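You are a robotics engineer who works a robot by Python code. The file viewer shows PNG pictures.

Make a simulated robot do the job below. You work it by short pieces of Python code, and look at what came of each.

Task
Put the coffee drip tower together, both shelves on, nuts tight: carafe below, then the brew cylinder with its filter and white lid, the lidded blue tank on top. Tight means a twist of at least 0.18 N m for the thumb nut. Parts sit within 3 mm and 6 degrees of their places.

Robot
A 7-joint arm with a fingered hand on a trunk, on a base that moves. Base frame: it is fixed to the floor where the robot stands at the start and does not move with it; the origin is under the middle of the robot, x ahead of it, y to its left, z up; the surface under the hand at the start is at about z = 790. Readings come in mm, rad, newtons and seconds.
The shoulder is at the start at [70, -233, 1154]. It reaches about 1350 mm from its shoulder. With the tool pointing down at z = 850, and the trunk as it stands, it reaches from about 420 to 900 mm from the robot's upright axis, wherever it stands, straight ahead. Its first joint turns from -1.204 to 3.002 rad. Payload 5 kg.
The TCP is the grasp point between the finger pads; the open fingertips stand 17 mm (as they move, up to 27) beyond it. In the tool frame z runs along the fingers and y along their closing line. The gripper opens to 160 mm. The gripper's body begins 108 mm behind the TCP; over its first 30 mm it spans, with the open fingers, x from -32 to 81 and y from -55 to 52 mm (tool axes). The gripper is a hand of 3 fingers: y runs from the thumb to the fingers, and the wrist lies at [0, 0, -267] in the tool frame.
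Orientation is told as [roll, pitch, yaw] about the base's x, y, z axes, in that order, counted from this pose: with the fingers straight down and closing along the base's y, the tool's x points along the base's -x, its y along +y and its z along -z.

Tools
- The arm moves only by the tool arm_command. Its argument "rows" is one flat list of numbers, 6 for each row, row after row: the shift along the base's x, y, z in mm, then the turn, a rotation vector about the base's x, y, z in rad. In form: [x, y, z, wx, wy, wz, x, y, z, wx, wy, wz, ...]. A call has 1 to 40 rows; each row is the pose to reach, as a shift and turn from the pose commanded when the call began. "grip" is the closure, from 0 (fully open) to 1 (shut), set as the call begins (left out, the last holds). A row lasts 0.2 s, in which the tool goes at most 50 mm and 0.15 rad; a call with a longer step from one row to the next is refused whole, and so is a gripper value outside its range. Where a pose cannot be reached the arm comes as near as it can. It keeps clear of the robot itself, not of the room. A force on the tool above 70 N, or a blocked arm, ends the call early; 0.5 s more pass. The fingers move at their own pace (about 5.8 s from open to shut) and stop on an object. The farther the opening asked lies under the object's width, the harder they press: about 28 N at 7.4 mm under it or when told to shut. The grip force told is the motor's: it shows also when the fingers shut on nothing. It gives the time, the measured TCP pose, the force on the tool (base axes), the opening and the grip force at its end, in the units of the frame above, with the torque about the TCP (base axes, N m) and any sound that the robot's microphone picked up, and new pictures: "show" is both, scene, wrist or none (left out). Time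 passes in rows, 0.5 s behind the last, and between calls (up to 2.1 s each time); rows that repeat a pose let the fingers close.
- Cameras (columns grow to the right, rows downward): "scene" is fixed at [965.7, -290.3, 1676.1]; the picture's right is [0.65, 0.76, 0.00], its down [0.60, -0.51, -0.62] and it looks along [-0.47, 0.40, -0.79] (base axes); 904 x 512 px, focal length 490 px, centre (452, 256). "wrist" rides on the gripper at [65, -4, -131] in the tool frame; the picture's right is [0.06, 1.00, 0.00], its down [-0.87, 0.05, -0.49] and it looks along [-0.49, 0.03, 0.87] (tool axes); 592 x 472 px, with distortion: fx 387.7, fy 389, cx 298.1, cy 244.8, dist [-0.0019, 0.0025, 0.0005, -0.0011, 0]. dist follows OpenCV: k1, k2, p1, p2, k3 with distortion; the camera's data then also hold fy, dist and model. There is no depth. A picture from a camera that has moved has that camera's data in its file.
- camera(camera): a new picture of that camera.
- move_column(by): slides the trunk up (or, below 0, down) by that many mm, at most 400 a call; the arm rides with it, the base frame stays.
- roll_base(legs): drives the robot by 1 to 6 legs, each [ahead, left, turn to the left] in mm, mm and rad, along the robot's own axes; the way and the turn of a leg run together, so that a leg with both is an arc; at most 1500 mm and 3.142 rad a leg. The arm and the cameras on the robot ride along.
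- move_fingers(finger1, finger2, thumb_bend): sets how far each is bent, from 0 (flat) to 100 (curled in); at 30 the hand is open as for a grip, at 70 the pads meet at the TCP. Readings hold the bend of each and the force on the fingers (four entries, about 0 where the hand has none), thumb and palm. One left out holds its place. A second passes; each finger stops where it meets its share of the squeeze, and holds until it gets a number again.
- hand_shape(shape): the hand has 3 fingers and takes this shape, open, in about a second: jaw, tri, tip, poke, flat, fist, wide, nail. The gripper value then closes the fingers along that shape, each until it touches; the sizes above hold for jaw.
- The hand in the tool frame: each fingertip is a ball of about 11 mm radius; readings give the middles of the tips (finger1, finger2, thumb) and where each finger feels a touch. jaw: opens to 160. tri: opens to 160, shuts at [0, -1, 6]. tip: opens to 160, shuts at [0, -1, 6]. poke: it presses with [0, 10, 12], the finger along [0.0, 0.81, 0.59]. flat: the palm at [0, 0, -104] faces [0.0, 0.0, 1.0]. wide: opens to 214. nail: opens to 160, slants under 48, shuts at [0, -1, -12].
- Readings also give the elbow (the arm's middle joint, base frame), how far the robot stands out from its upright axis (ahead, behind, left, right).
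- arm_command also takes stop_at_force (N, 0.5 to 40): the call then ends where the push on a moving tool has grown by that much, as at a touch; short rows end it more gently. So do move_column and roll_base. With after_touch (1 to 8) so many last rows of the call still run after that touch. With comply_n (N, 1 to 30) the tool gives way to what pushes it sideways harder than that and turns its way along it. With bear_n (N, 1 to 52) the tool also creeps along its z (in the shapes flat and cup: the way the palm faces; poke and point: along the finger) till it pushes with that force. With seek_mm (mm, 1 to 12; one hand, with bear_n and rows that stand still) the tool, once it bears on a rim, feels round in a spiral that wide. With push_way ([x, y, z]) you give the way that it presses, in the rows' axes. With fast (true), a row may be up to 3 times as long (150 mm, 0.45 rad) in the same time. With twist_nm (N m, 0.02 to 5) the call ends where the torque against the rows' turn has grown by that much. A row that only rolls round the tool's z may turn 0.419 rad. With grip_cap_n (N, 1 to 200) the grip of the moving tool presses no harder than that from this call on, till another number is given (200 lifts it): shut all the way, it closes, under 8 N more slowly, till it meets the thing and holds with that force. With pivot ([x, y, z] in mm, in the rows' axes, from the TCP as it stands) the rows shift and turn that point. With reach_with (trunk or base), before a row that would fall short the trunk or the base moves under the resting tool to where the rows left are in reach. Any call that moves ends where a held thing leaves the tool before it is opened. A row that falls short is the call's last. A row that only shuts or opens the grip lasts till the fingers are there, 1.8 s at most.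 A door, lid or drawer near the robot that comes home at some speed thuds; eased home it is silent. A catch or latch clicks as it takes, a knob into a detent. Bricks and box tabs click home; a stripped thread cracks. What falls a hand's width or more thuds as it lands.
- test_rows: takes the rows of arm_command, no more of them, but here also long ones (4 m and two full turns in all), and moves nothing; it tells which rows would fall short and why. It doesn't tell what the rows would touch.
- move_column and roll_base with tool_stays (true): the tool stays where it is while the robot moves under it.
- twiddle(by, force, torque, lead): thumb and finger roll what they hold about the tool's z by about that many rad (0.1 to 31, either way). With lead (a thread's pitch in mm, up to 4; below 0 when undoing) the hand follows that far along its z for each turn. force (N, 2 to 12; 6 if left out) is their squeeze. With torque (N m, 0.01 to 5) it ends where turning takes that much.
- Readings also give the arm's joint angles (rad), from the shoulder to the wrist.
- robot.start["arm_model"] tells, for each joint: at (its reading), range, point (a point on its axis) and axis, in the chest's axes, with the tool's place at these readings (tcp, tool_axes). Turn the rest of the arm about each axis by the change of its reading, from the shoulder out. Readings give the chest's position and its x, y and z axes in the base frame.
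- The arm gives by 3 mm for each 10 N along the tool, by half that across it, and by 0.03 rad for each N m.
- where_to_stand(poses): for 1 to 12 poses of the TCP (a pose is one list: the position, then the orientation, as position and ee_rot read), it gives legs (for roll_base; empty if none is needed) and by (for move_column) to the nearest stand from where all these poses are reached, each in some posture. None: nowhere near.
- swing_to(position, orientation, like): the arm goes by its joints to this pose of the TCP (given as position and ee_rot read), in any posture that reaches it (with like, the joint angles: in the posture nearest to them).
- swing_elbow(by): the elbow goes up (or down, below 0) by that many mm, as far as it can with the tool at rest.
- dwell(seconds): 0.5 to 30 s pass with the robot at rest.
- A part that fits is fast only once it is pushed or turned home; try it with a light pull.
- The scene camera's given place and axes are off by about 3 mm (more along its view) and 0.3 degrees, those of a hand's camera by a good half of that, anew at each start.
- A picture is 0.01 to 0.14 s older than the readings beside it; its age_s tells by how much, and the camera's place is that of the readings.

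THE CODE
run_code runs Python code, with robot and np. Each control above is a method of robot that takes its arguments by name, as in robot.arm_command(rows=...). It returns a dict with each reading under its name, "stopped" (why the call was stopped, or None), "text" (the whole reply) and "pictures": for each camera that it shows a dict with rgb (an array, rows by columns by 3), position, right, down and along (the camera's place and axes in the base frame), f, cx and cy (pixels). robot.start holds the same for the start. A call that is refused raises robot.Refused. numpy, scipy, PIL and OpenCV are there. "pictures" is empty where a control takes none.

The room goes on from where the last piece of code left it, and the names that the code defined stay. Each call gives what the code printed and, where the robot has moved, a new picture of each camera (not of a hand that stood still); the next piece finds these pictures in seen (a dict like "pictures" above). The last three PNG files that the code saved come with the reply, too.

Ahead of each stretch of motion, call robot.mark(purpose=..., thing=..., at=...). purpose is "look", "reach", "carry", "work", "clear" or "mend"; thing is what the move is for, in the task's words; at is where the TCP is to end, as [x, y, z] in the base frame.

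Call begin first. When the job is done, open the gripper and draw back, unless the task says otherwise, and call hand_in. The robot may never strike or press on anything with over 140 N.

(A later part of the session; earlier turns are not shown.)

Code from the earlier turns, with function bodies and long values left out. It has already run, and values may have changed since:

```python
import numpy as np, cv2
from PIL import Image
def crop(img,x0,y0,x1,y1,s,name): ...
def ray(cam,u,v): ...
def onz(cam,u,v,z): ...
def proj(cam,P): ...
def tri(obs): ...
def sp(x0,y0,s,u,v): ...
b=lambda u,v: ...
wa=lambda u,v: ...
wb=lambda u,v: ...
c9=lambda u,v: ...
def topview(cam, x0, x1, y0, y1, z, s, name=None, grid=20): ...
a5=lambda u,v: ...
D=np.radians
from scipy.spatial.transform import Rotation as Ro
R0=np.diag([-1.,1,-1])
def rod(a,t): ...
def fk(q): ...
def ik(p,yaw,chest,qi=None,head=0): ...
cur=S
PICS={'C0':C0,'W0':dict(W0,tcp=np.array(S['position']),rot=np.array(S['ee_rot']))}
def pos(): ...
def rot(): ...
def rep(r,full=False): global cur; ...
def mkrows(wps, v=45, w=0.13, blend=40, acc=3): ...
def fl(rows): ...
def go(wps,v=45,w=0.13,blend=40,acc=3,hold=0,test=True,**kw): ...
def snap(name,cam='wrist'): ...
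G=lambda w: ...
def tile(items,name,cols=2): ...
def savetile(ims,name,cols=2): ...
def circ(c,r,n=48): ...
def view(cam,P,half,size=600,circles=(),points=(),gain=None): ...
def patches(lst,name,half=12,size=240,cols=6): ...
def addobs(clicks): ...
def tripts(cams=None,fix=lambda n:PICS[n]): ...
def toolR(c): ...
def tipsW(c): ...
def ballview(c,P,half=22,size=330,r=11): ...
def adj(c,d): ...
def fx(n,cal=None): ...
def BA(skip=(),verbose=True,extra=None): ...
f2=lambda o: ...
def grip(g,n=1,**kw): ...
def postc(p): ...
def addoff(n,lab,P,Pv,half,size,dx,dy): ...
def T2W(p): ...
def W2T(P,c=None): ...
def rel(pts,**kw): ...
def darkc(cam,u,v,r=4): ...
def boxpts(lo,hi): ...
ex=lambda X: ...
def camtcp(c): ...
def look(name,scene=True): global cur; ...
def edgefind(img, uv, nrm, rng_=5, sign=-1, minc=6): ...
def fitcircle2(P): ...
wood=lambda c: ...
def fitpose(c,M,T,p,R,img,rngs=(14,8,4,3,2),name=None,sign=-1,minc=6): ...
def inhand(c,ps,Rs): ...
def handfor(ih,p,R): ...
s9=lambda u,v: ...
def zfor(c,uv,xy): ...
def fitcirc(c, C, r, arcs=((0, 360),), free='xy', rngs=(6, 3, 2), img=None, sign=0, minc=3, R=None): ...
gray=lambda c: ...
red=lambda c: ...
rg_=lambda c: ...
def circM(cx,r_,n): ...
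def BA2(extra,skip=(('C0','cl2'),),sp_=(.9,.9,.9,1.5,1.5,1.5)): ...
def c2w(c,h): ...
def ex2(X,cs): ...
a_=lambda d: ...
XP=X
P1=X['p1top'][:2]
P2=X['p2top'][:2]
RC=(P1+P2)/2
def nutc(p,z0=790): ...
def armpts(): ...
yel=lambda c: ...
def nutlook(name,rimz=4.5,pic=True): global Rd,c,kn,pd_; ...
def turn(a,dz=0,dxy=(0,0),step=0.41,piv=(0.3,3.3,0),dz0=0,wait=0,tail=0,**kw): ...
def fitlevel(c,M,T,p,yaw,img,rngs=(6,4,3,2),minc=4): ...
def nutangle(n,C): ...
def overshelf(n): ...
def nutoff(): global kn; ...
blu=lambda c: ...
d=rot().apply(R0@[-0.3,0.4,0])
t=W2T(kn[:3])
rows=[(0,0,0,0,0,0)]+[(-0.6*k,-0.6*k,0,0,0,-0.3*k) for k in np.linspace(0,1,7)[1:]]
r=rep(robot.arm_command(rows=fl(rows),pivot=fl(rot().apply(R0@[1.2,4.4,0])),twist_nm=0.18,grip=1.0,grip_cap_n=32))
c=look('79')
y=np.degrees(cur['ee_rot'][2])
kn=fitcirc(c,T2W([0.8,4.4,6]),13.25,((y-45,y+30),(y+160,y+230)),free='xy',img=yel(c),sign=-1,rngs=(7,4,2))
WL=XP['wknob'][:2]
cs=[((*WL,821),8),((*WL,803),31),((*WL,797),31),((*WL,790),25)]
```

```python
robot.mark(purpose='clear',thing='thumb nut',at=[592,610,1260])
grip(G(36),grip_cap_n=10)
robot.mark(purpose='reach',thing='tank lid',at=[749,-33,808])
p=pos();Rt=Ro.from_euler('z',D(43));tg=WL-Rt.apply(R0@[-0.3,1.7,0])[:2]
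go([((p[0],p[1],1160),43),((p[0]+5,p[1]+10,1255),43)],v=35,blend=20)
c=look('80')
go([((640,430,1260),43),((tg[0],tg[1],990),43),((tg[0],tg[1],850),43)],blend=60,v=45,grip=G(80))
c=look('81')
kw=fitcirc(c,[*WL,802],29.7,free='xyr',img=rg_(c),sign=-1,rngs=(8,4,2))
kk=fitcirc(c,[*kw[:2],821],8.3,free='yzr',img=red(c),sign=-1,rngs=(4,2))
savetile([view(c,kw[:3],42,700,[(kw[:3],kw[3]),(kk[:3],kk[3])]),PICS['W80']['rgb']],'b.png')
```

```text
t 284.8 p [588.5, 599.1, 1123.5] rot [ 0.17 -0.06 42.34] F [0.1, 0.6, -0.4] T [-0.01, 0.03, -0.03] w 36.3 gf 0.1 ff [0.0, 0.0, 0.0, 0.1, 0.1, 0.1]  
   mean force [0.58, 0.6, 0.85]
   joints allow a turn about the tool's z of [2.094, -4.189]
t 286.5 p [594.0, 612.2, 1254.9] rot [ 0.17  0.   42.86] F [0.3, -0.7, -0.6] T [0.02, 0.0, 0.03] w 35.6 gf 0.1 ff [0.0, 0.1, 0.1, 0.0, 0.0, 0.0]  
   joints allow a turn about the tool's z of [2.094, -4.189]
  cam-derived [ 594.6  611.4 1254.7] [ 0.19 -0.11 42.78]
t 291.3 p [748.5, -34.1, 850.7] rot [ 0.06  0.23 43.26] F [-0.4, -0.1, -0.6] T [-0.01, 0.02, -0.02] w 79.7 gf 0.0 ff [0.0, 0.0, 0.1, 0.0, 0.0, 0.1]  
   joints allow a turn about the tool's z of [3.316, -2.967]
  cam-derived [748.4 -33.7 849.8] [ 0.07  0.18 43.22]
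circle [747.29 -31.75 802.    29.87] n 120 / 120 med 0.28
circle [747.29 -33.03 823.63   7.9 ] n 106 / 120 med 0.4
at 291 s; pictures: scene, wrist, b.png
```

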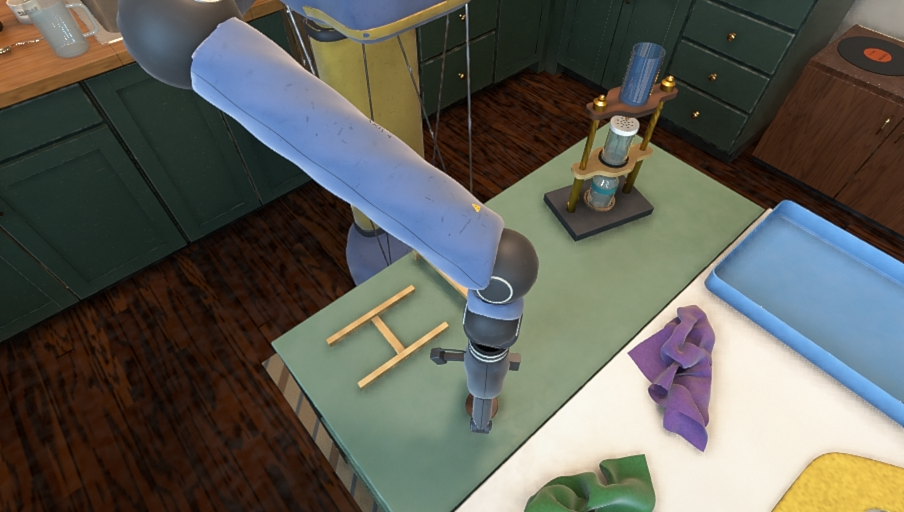

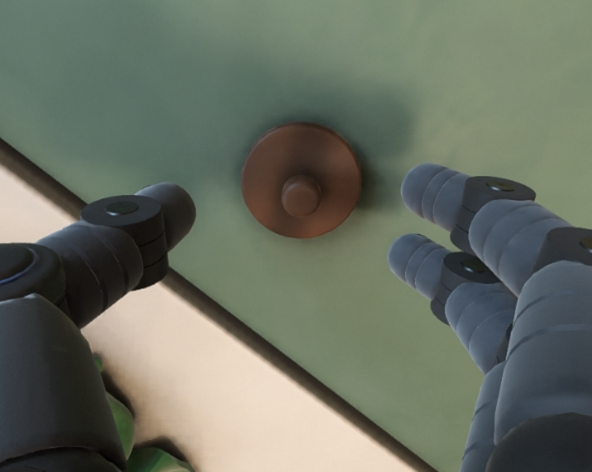

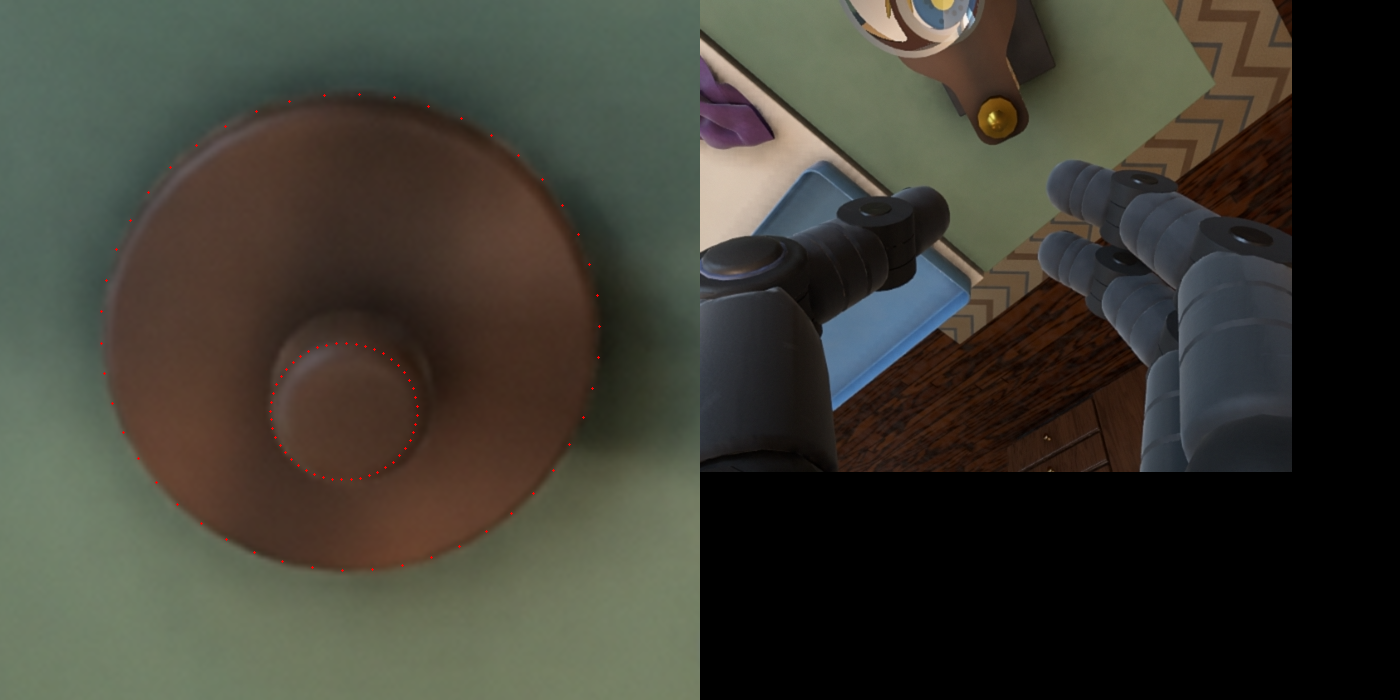

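```python
tg=kw[:2]+[.3,.3]-rot().apply(R0@[-0.3,1.7,0])[:2];d=tg-pos()[:2];print(d)
zs=[-5,-10,-15,-20,-25,-30,-34,-37,-39.5,-41,-42.3,-43.5,-44.7,-46]
r=rel([(*(d*min(1,-z/15)),z) for z in zs],stop_at_force=3,grip=G(68))
c=look('82')
kw=fitcirc(c,kw[:3],29.7,((-70,160),),free='xyz',img=rg_(c),sign=-1,rngs=(8,4,2));t=W2T(kw[:3]);print(t,cur['fingertips'])
assert np.hypot(t[0],t[1]-1.7)<3.5
d=rot().apply(R0@[t[0]+0.3,t[1]-1.7,1.2])
r=rel([d]*6,grip=1.0,grip_cap_n=10);print(r['fingertips'])
assert 48<r['grip_width']<60
robot.mark(purpose='carry',thing='tank lid',at=[563.5,525.3,1214])
r=rel([(0,0,3),(0,0,9),(0,0,16)])
c=look('83');print(r['fingertips'])
kw=fitcirc(c,T2W([-0.3,1.7,6.5]),29.7,((-20,90),(115,150),(190,280)),free='xyz',img=rg_(c),sign=-1,rngs=(8,4,2));t=W2T(kw[:3]);print(t)
savetile([view(fx('W82'),PICS['W82']['tcp']-[0,0,7],42,600),view(c,kw[:3],42,600,[(kw[:3],kw[3]),(kw[:3]+[0,0,19],8.3)])],'b.png')
```

```text
[0.187 0.773]
t 294.2 p [747.8, -33.8, 808.8] rot [-0.06  0.11 43.26] F [-0.2, -0.2, -0.6] T [0.02, 0.0, 0.01] w 68.0 gf 0.0 ff [0.1, 0.0, 0.0, 0.0, 0.0, 0.0] STOP: stopped in row 12: the force on the tool changed by as much as was asked; the commanded pose now lies on the row's line, as far along as the tool got
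   joints allow a turn about the tool's z of [3.316, -2.967]
   stopped in row 12 the force on the tool changed by as much as was asked; the commanded pose now lies on the row's line, as far along as the tool got
  cam-derived [748.  -32.4 809.5] [-0.    0.01 43.2 ]
circle [747.02 -32.15 802.23  29.7 ] n 77 / 77 med 0.11
[0.484 0.846 7.27 ] [[15.2, 45.0, 5.1], [-14.7, 44.3, 6.4], [-0.1, -46.6, 5.1]]
t 295.7 p [748.2, -32.4, 807.6] rot [ 0.17  0.11 43.2 ] F [-1.2, 0.4, 3.6] T [0.13, 0.12, -0.01] w 51.6 gf 9.9 ff [6.7, 6.0, 0.0, 0.0, 8.9, 0.0]  
   mean force [-0.99, 0.83, 3.57]
   touch [[13.0, 32.6, 10.9], [-13.5, 32.3, 9.5], [0.0, -26.6, 5.4]]
   joints allow a turn about the tool's z of [3.316, -2.967]
[[14.8, 38.4, 6.2], [-15.3, 38.0, 5.6], [-0.3, -35.6, 5.2]]
t 296.8 p [748.5, -33.6, 822.2] rot [-0.11  0.11 43.14] F [-0.4, 0.0, -0.1] T [-0.03, 0.01, -0.01] w 50.7 gf 10.0 ff [4.8, 5.0, 0.0, 0.1, 9.8, 0.1]  
   touch [[11.9, 30.3, 6.5], [-12.0, 30.0, 6.0], [0.0, -27.3, 4.8]]
   joints allow a turn about the tool's z of [3.316, -2.967]
  cam-derived [747.7 -33.7 823.1] [ 0.02  0.14 43.22]
[[15.6, 37.9, 6.8], [-14.9, 37.9, 7.2], [-0.3, -35.6, 5.2]]
circle [744.95 -32.74 818.39  29.7 ] n 78 / 79 med 0.26
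[1.343 2.556 4.669]
at 297 s; pictures: scene, wrist, b.png
```

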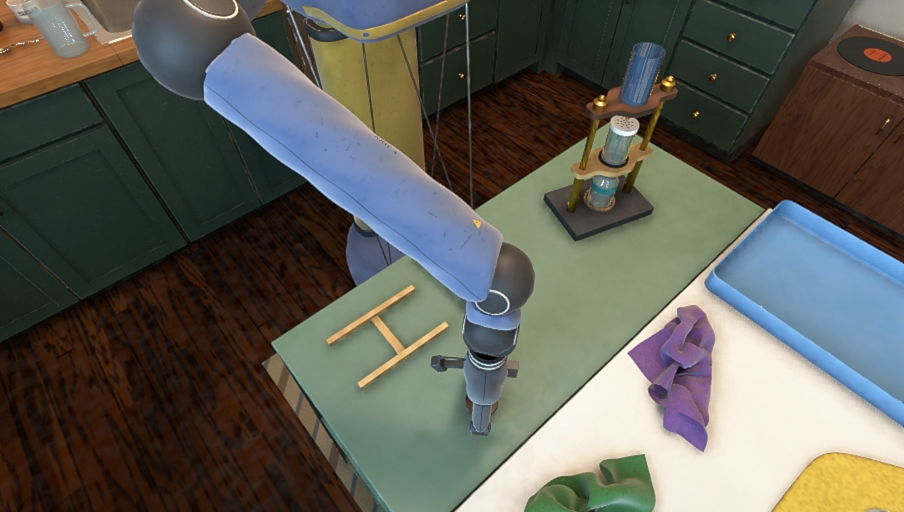

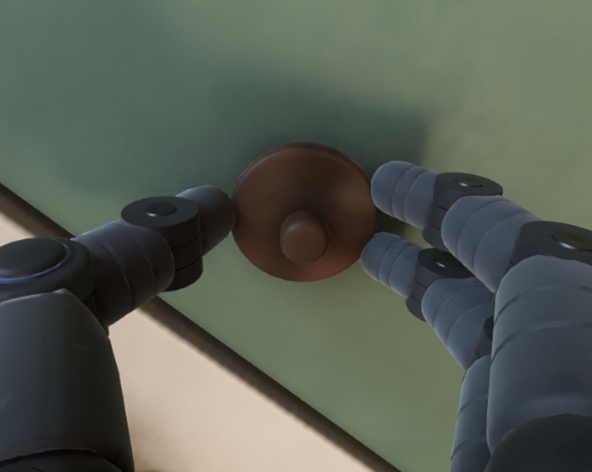

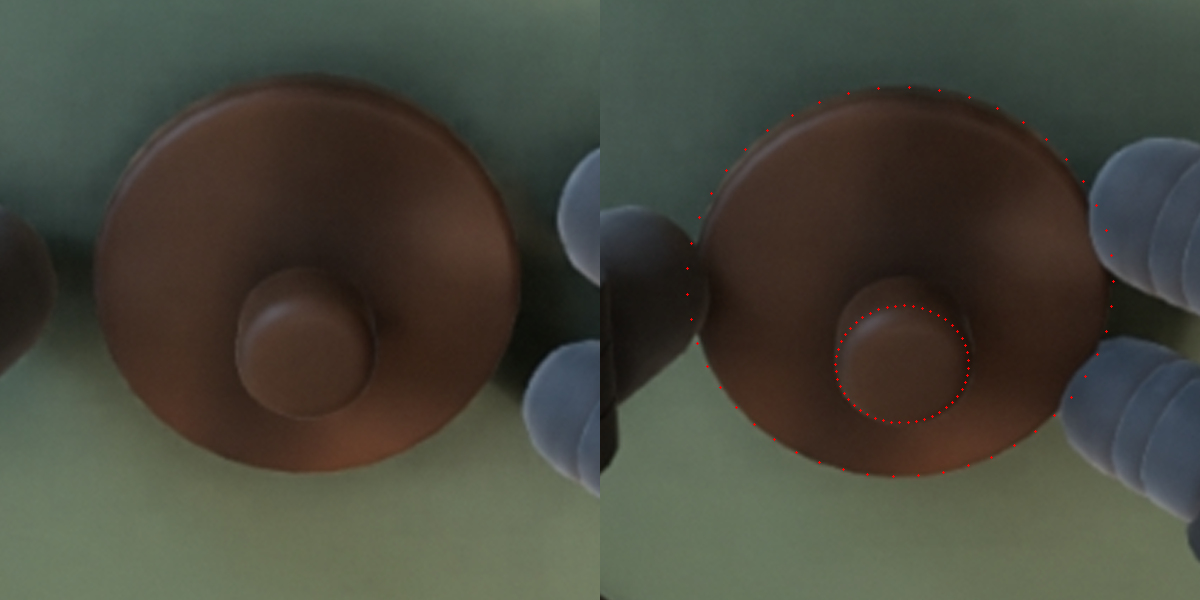

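```python
kw=fitcirc(c,T2W([0,2.4,6.3]),29.7,((-30,92),),free='xy',img=rg_(c),sign=-1,rngs=(5,3,2));tw=W2T(kw[:3]);print(tw)
Rt=Ro.from_euler('z',D(43));tg=RC-Rt.apply(R0@[tw[0],tw[1],0])[:2];p=pos()
go([((p[0]-5,p[1]+20,980),43),((620,380,1275),43),((tg[0],tg[1],1285),43),((tg[0],tg[1],1250),43)],blend=55,v=36,acc=4)
c=look('84');x=overshelf('W84')
kw=fitcirc(c,T2W(tw),29.7,((-30,92),),free='xy',rngs=(4,3,2));print(W2T(kw[:3]))
savetile([view(c,T2W([0,0,45]),50,900,[(kw[:3],kw[3]),((*x[:2],x[2]+100),29.15),(x[:3],29.15)],gain=1)],'b.png',1)
crop(PICS['C84']['rgb'],580,0,720,130,7,'c.png')
```

```text
circle [745.76 -31.81 816.76  29.7 ] n 41 / 41 med 0.12
[0.116 2.682 6.3  ]
t 302.6 p [564.0, 524.8, 1251.2] rot [-0.11  0.11 43.14] F [0.5, -0.5, -0.4] T [-0.01, 0.01, 0.0] w 50.7 gf 9.9 ff [4.8, 5.0, 0.0, 0.0, 9.7, 0.0]  
   touch [[11.4, 30.6, 6.5], [-12.6, 29.7, 5.6], [-0.8, -26.5, 4.9]]
   joints allow a turn about the tool's z of [2.094, -4.189]
  cam-derived [ 563.5  523.8 1250.2] [-0.06  0.14 43.17]
W84 shelf [ 561.8   524.95 1101.26] tcp over shelf 148.99
circle [ 561.63  525.52 1243.95   29.7 ] n 41 / 41 med 0.13
[0.167 2.607 6.301]
at 303 s; pictures: scene, wrist, b.png, c.png
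```

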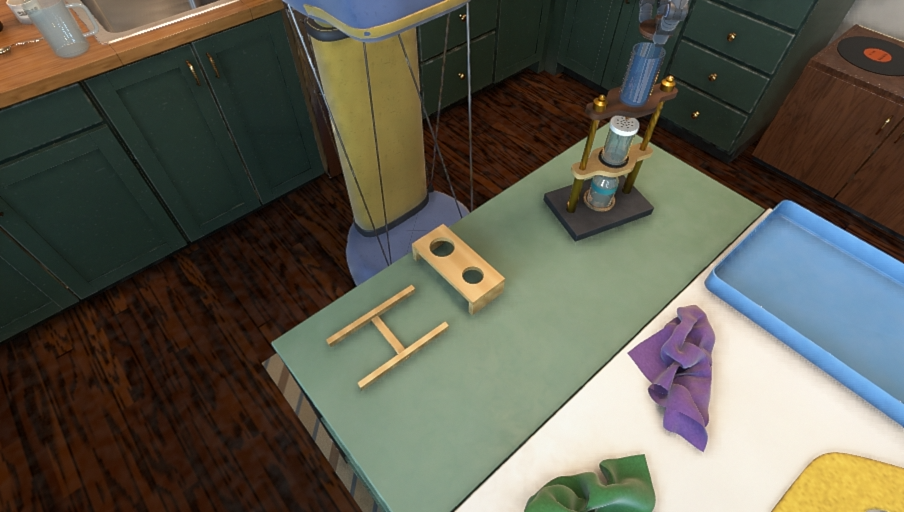

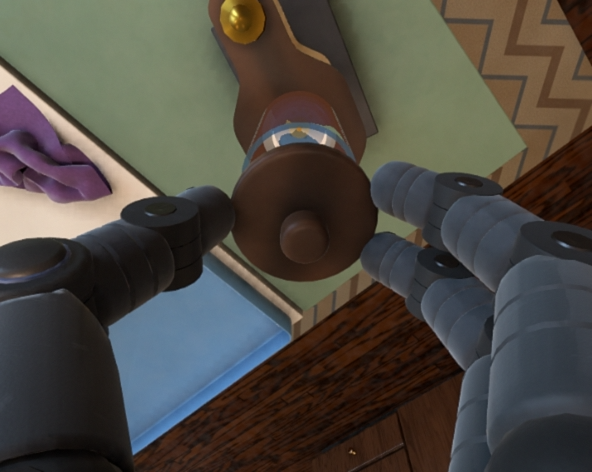

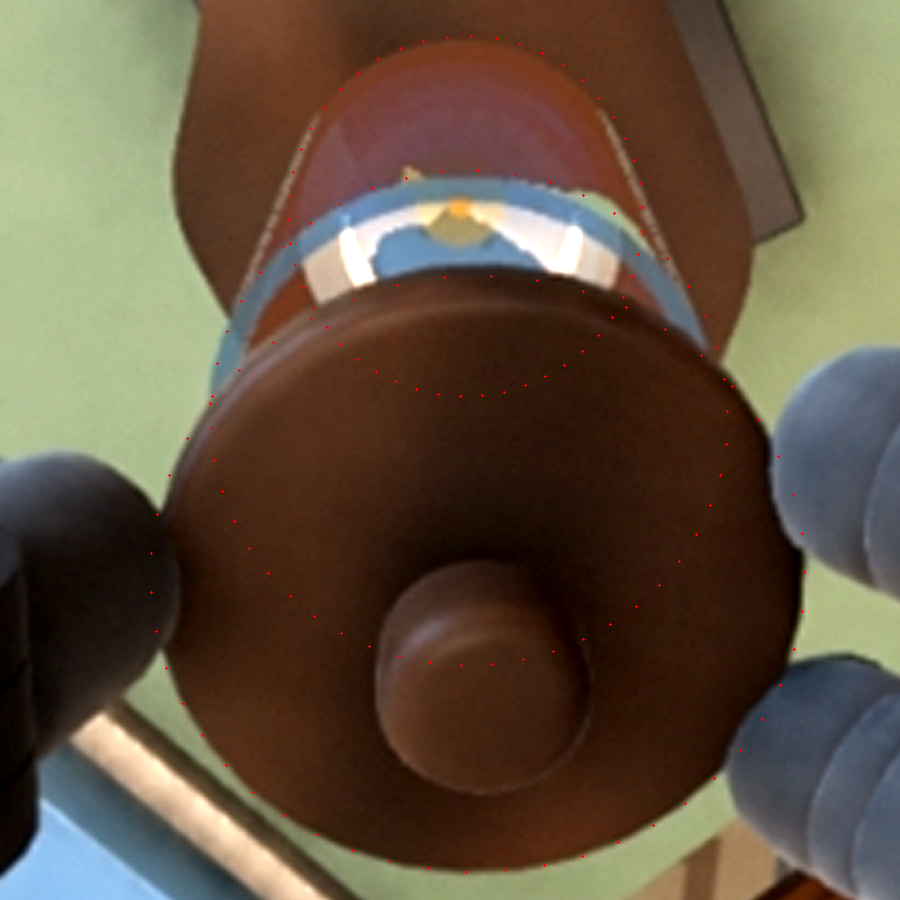

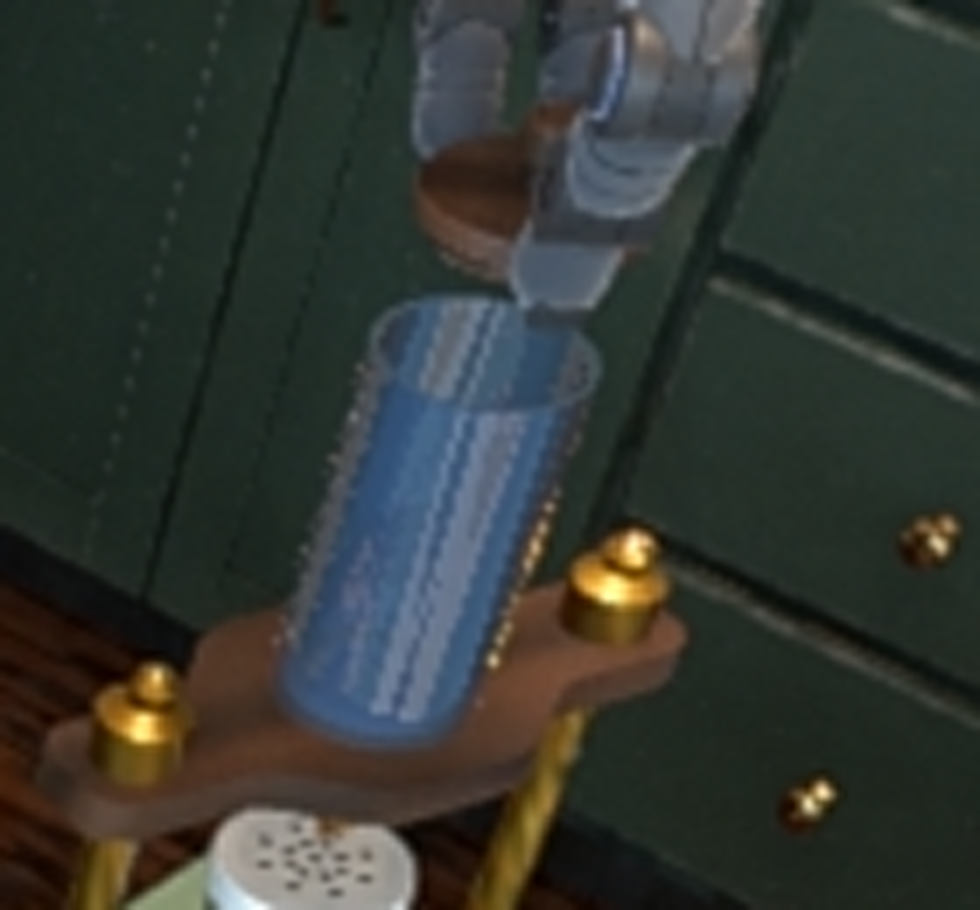

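```python
r=rel([(0.3,-0.5,-5),(0.5,-0.9,-13),(0.5,-0.9,-21),(0.5,-0.9,-25)])
c=look('85');x=overshelf('W85');d=x[:2]+[.35,-.35]-T2W([0.15,2.6,12])[:2];print(d)
assert np.linalg.norm(d)<2.5
zs=[-1,-2.5,-4,-5.5,-7,-8.5,-10,-11.5,-13,-14.5,-16,-17.5,-19]
r=rel([(d[0],d[1],z) for z in zs],stop_at_force=5)
c=look('86');x=overshelf('W86')
kw=fitcirc(c,T2W(tw),29.7,((-30,92),),free='xy',rngs=(4,3,2));print(W2T(kw[:3]))
crop(PICS['C86']['rgb'],580,0,720,130,7,'c.png')
```

```text
t 303.7 p [565.3, 522.6, 1225.0] rot [-0.11  0.11 43.14] F [-0.6, -0.1, 0.0] T [-0.02, 0.01, 0.01] w 50.7 gf 10.1 ff [4.7, 5.0, 0.0, 0.0, 9.7, 0.0]  
   touch [[11.6, 30.7, 5.8], [-11.4, 30.3, 6.3], [0.1, -27.4, 5.1]]
   joints allow a turn about the tool's z of [2.094, -4.189]
  cam-derived [ 565.7  522.4 1224.6] [-0.07  0.12 43.26]
W85 shelf [ 562.14  526.15 1100.87] tcp over shelf 123.71
[-1.346  1.592]
t 306.6 p [563.3, 524.0, 1212.6] rot [ 0.    0.11 43.14] F [0.3, 0.5, 0.7] T [0.01, 0.01, 0.0] w 50.7 gf 9.1 ff [5.2, 5.3, 0.1, 0.0, 10.0, 0.1] STOP: stopped in row 12: the force on the tool changed by as much as was asked; the commanded pose now lies on the row's line, as far along as the tool got
   touch [[12.9, 30.2, 6.5], [-11.9, 29.9, 7.2], [0.1, -26.6, 5.3]]
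   joints allow a turn about the tool's z of [2.094, -4.189]
   stopped in row 12 the force on the tool changed by as much as was asked; the commanded pose now lies on the row's line, as far along as the tool got
  cam-derived [ 564.8  523.8 1212.6] [ 0.    0.06 43.16]
W86 shelf [ 562.32  525.72 1100.99] tcp over shelf 111.65
circle [ 563.14  526.13 1206.34   29.7 ] n 41 / 41 med 0.1
[-0.417  2.853  6.3  ]
at 307 s; pictures: scene, wrist, c.png
```

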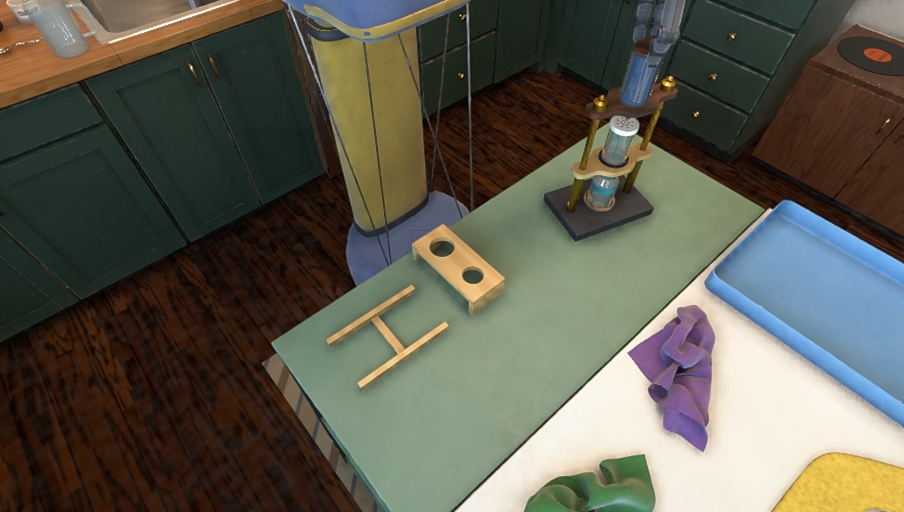

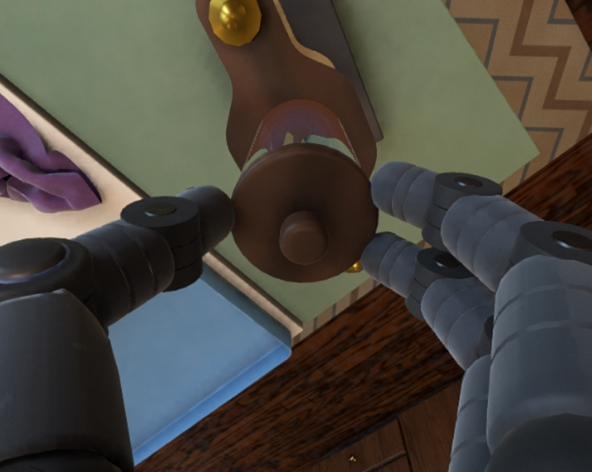

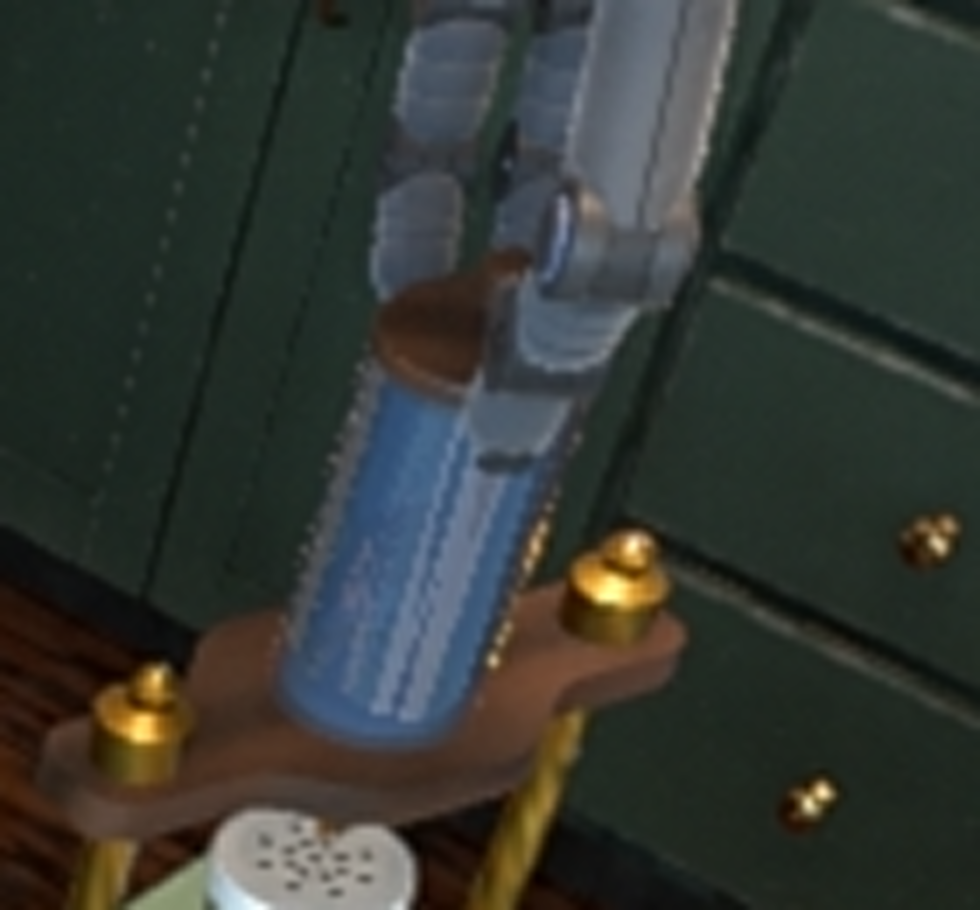

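```python
robot.mark(purpose='clear',thing='tank lid',at=[470,370,1280])
grip(G(76))
p=pos()
go([((p[0],p[1],1295),43),((470,370,1280),43)],blend=35,v=30,grip=0.0)
c=look('87');s=fx('C87')
RCf=np.array([562.6,526.6])
cs=[((*RCf,1206.8),29.7),((*RCf,1101.5),29.15),((*RCf,1042),28.65),((*RCf,946.5),32.4),((*RCf,813.3),29),((*RCf,819),37.5),((*P1,1101.5),13.3),((*P2,1101.5),13.3)]
savetile([view(s,(*RCf,1140),110,800,cs),view(s,(*RCf,920),130,800,cs)],'a.png')
df=np.abs(s['rgb'].astype(int)-PICS['C6']['rgb']).max(2)
Image.fromarray(np.clip(df*3,0,255).astype(np.uint8)).save('b.png')
```

```text
t 307.8 p [563.1, 523.9, 1212.6] rot [-0.11  0.11 43.14] F [0.3, 0.4, -0.8] T [0.0, -0.03, -0.03] w 75.4 gf 0.1 ff [0.1, 0.0, 0.1, 0.1, 0.0, 0.0]  
   mean force [-0.08, 0.19, 0.04]
   joints allow a turn about the tool's z of [2.094, -4.189]
t 310.4 p [470.8, 371.2, 1280.6] rot [-0.11 -0.11 42.74] F [-0.3, -1.0, 0.3] T [-0.01, 0.02, 0.0] w 159.1 gf 0.1 ff [0.1, 0.1, 0.0, 0.0, 0.0, 0.0]  
   joints allow a turn about the tool's z of [1.92, -4.014]
  cam-derived [ 471.4  370.7 1280.5] [-0.08 -0.15 42.74]
at 310 s; pictures: scene, wrist, a.png, b.png
```

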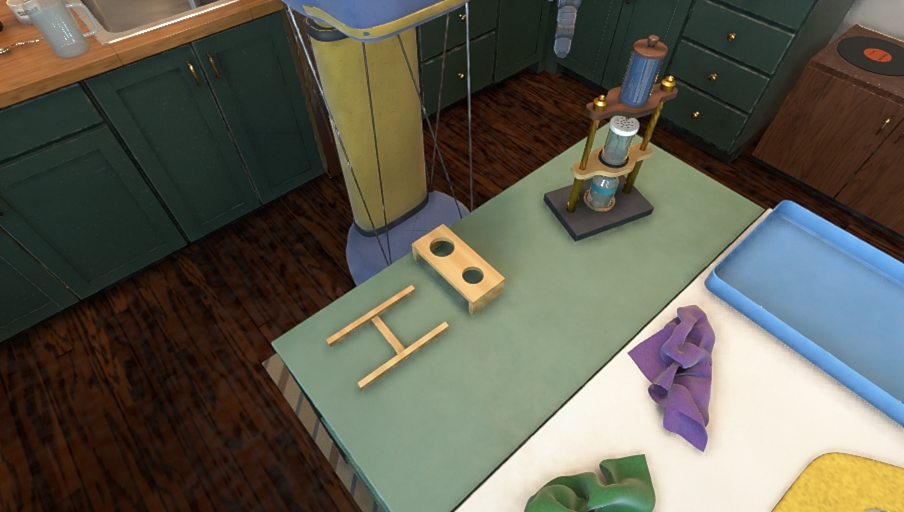

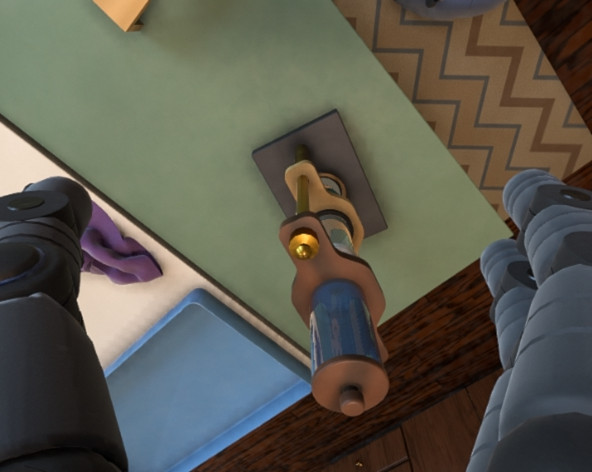

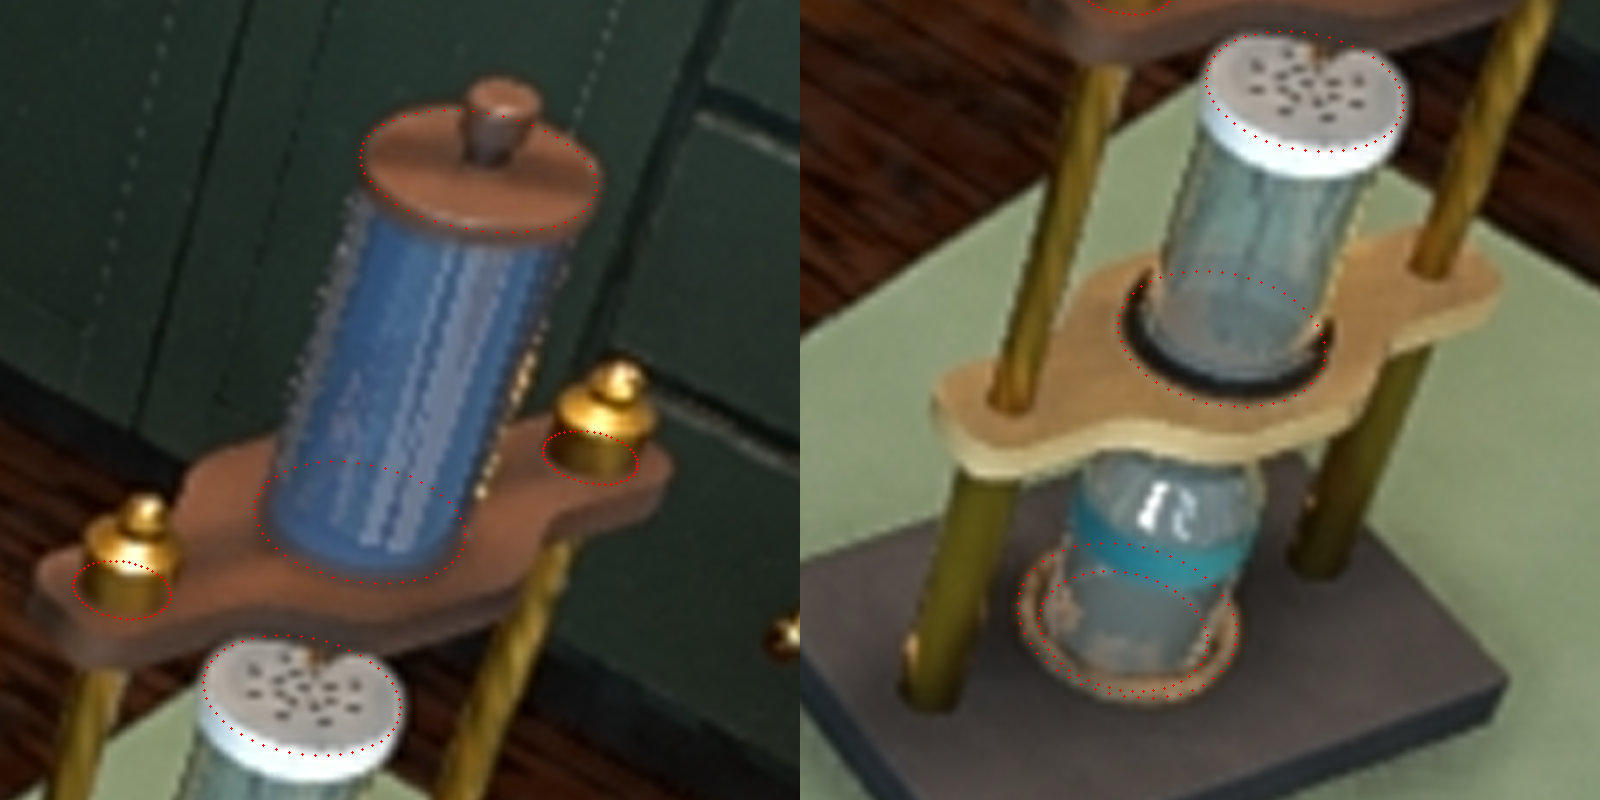

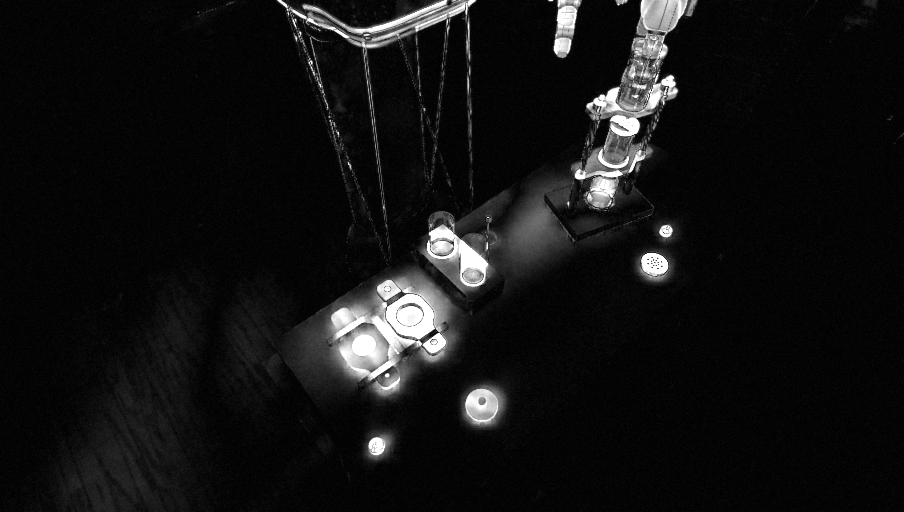

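```python
cs=[((*RCf,813.3+99),24.5),((*RCf,813.3+50),29.3),((*RCf,813.3+60),29.3)]
cs0=[((688.5,235,790+99),24.5),((688.5,235,840),29.3),((688.5,235,850),29.3)]
savetile([view(fx('C0'),(688.5,235,845),65,500,cs0),view(fx('C10'),(*RCf,868),65,500,cs),view(s,(*RCf,868),65,500,cs),view(fx('W9'),(*RCf,868),55,500,cs)],'a.png')
```

```text
at 310 s; pictures: a.png
```

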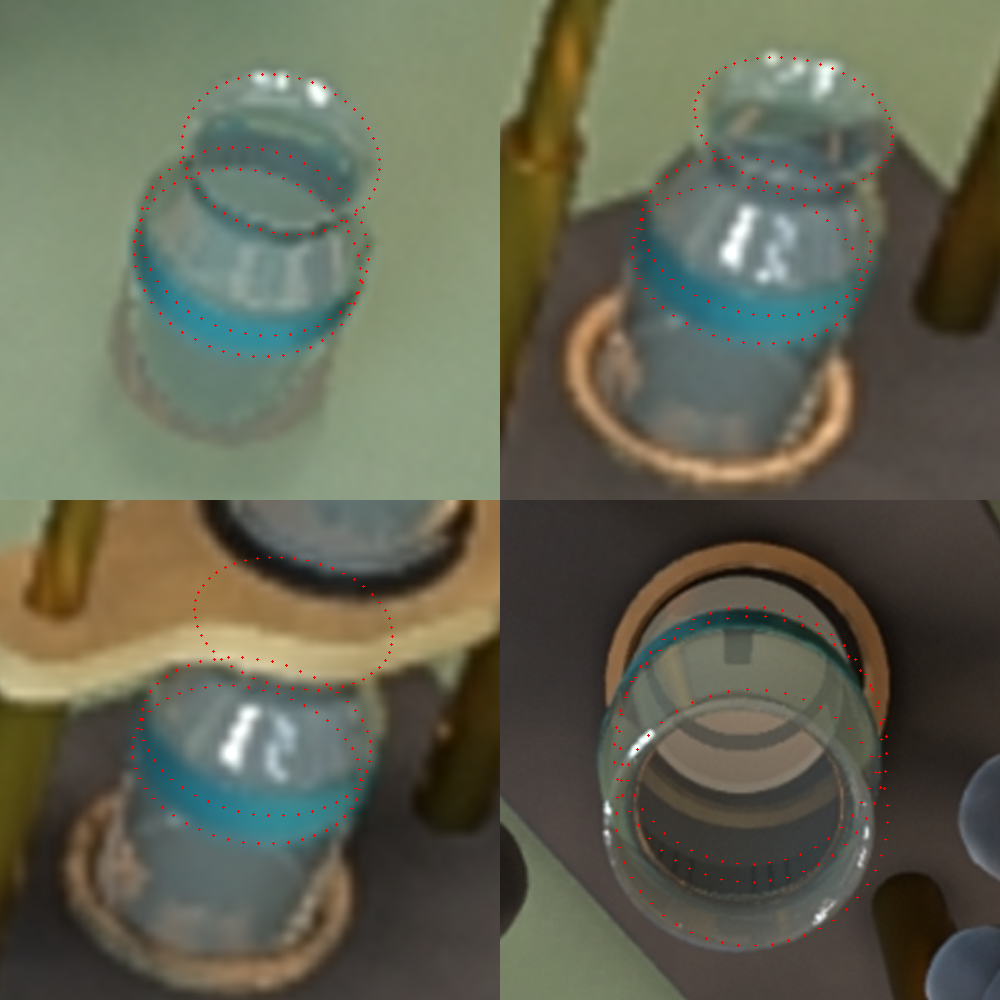

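Request:
hand_in()

```text
Handed in.
```

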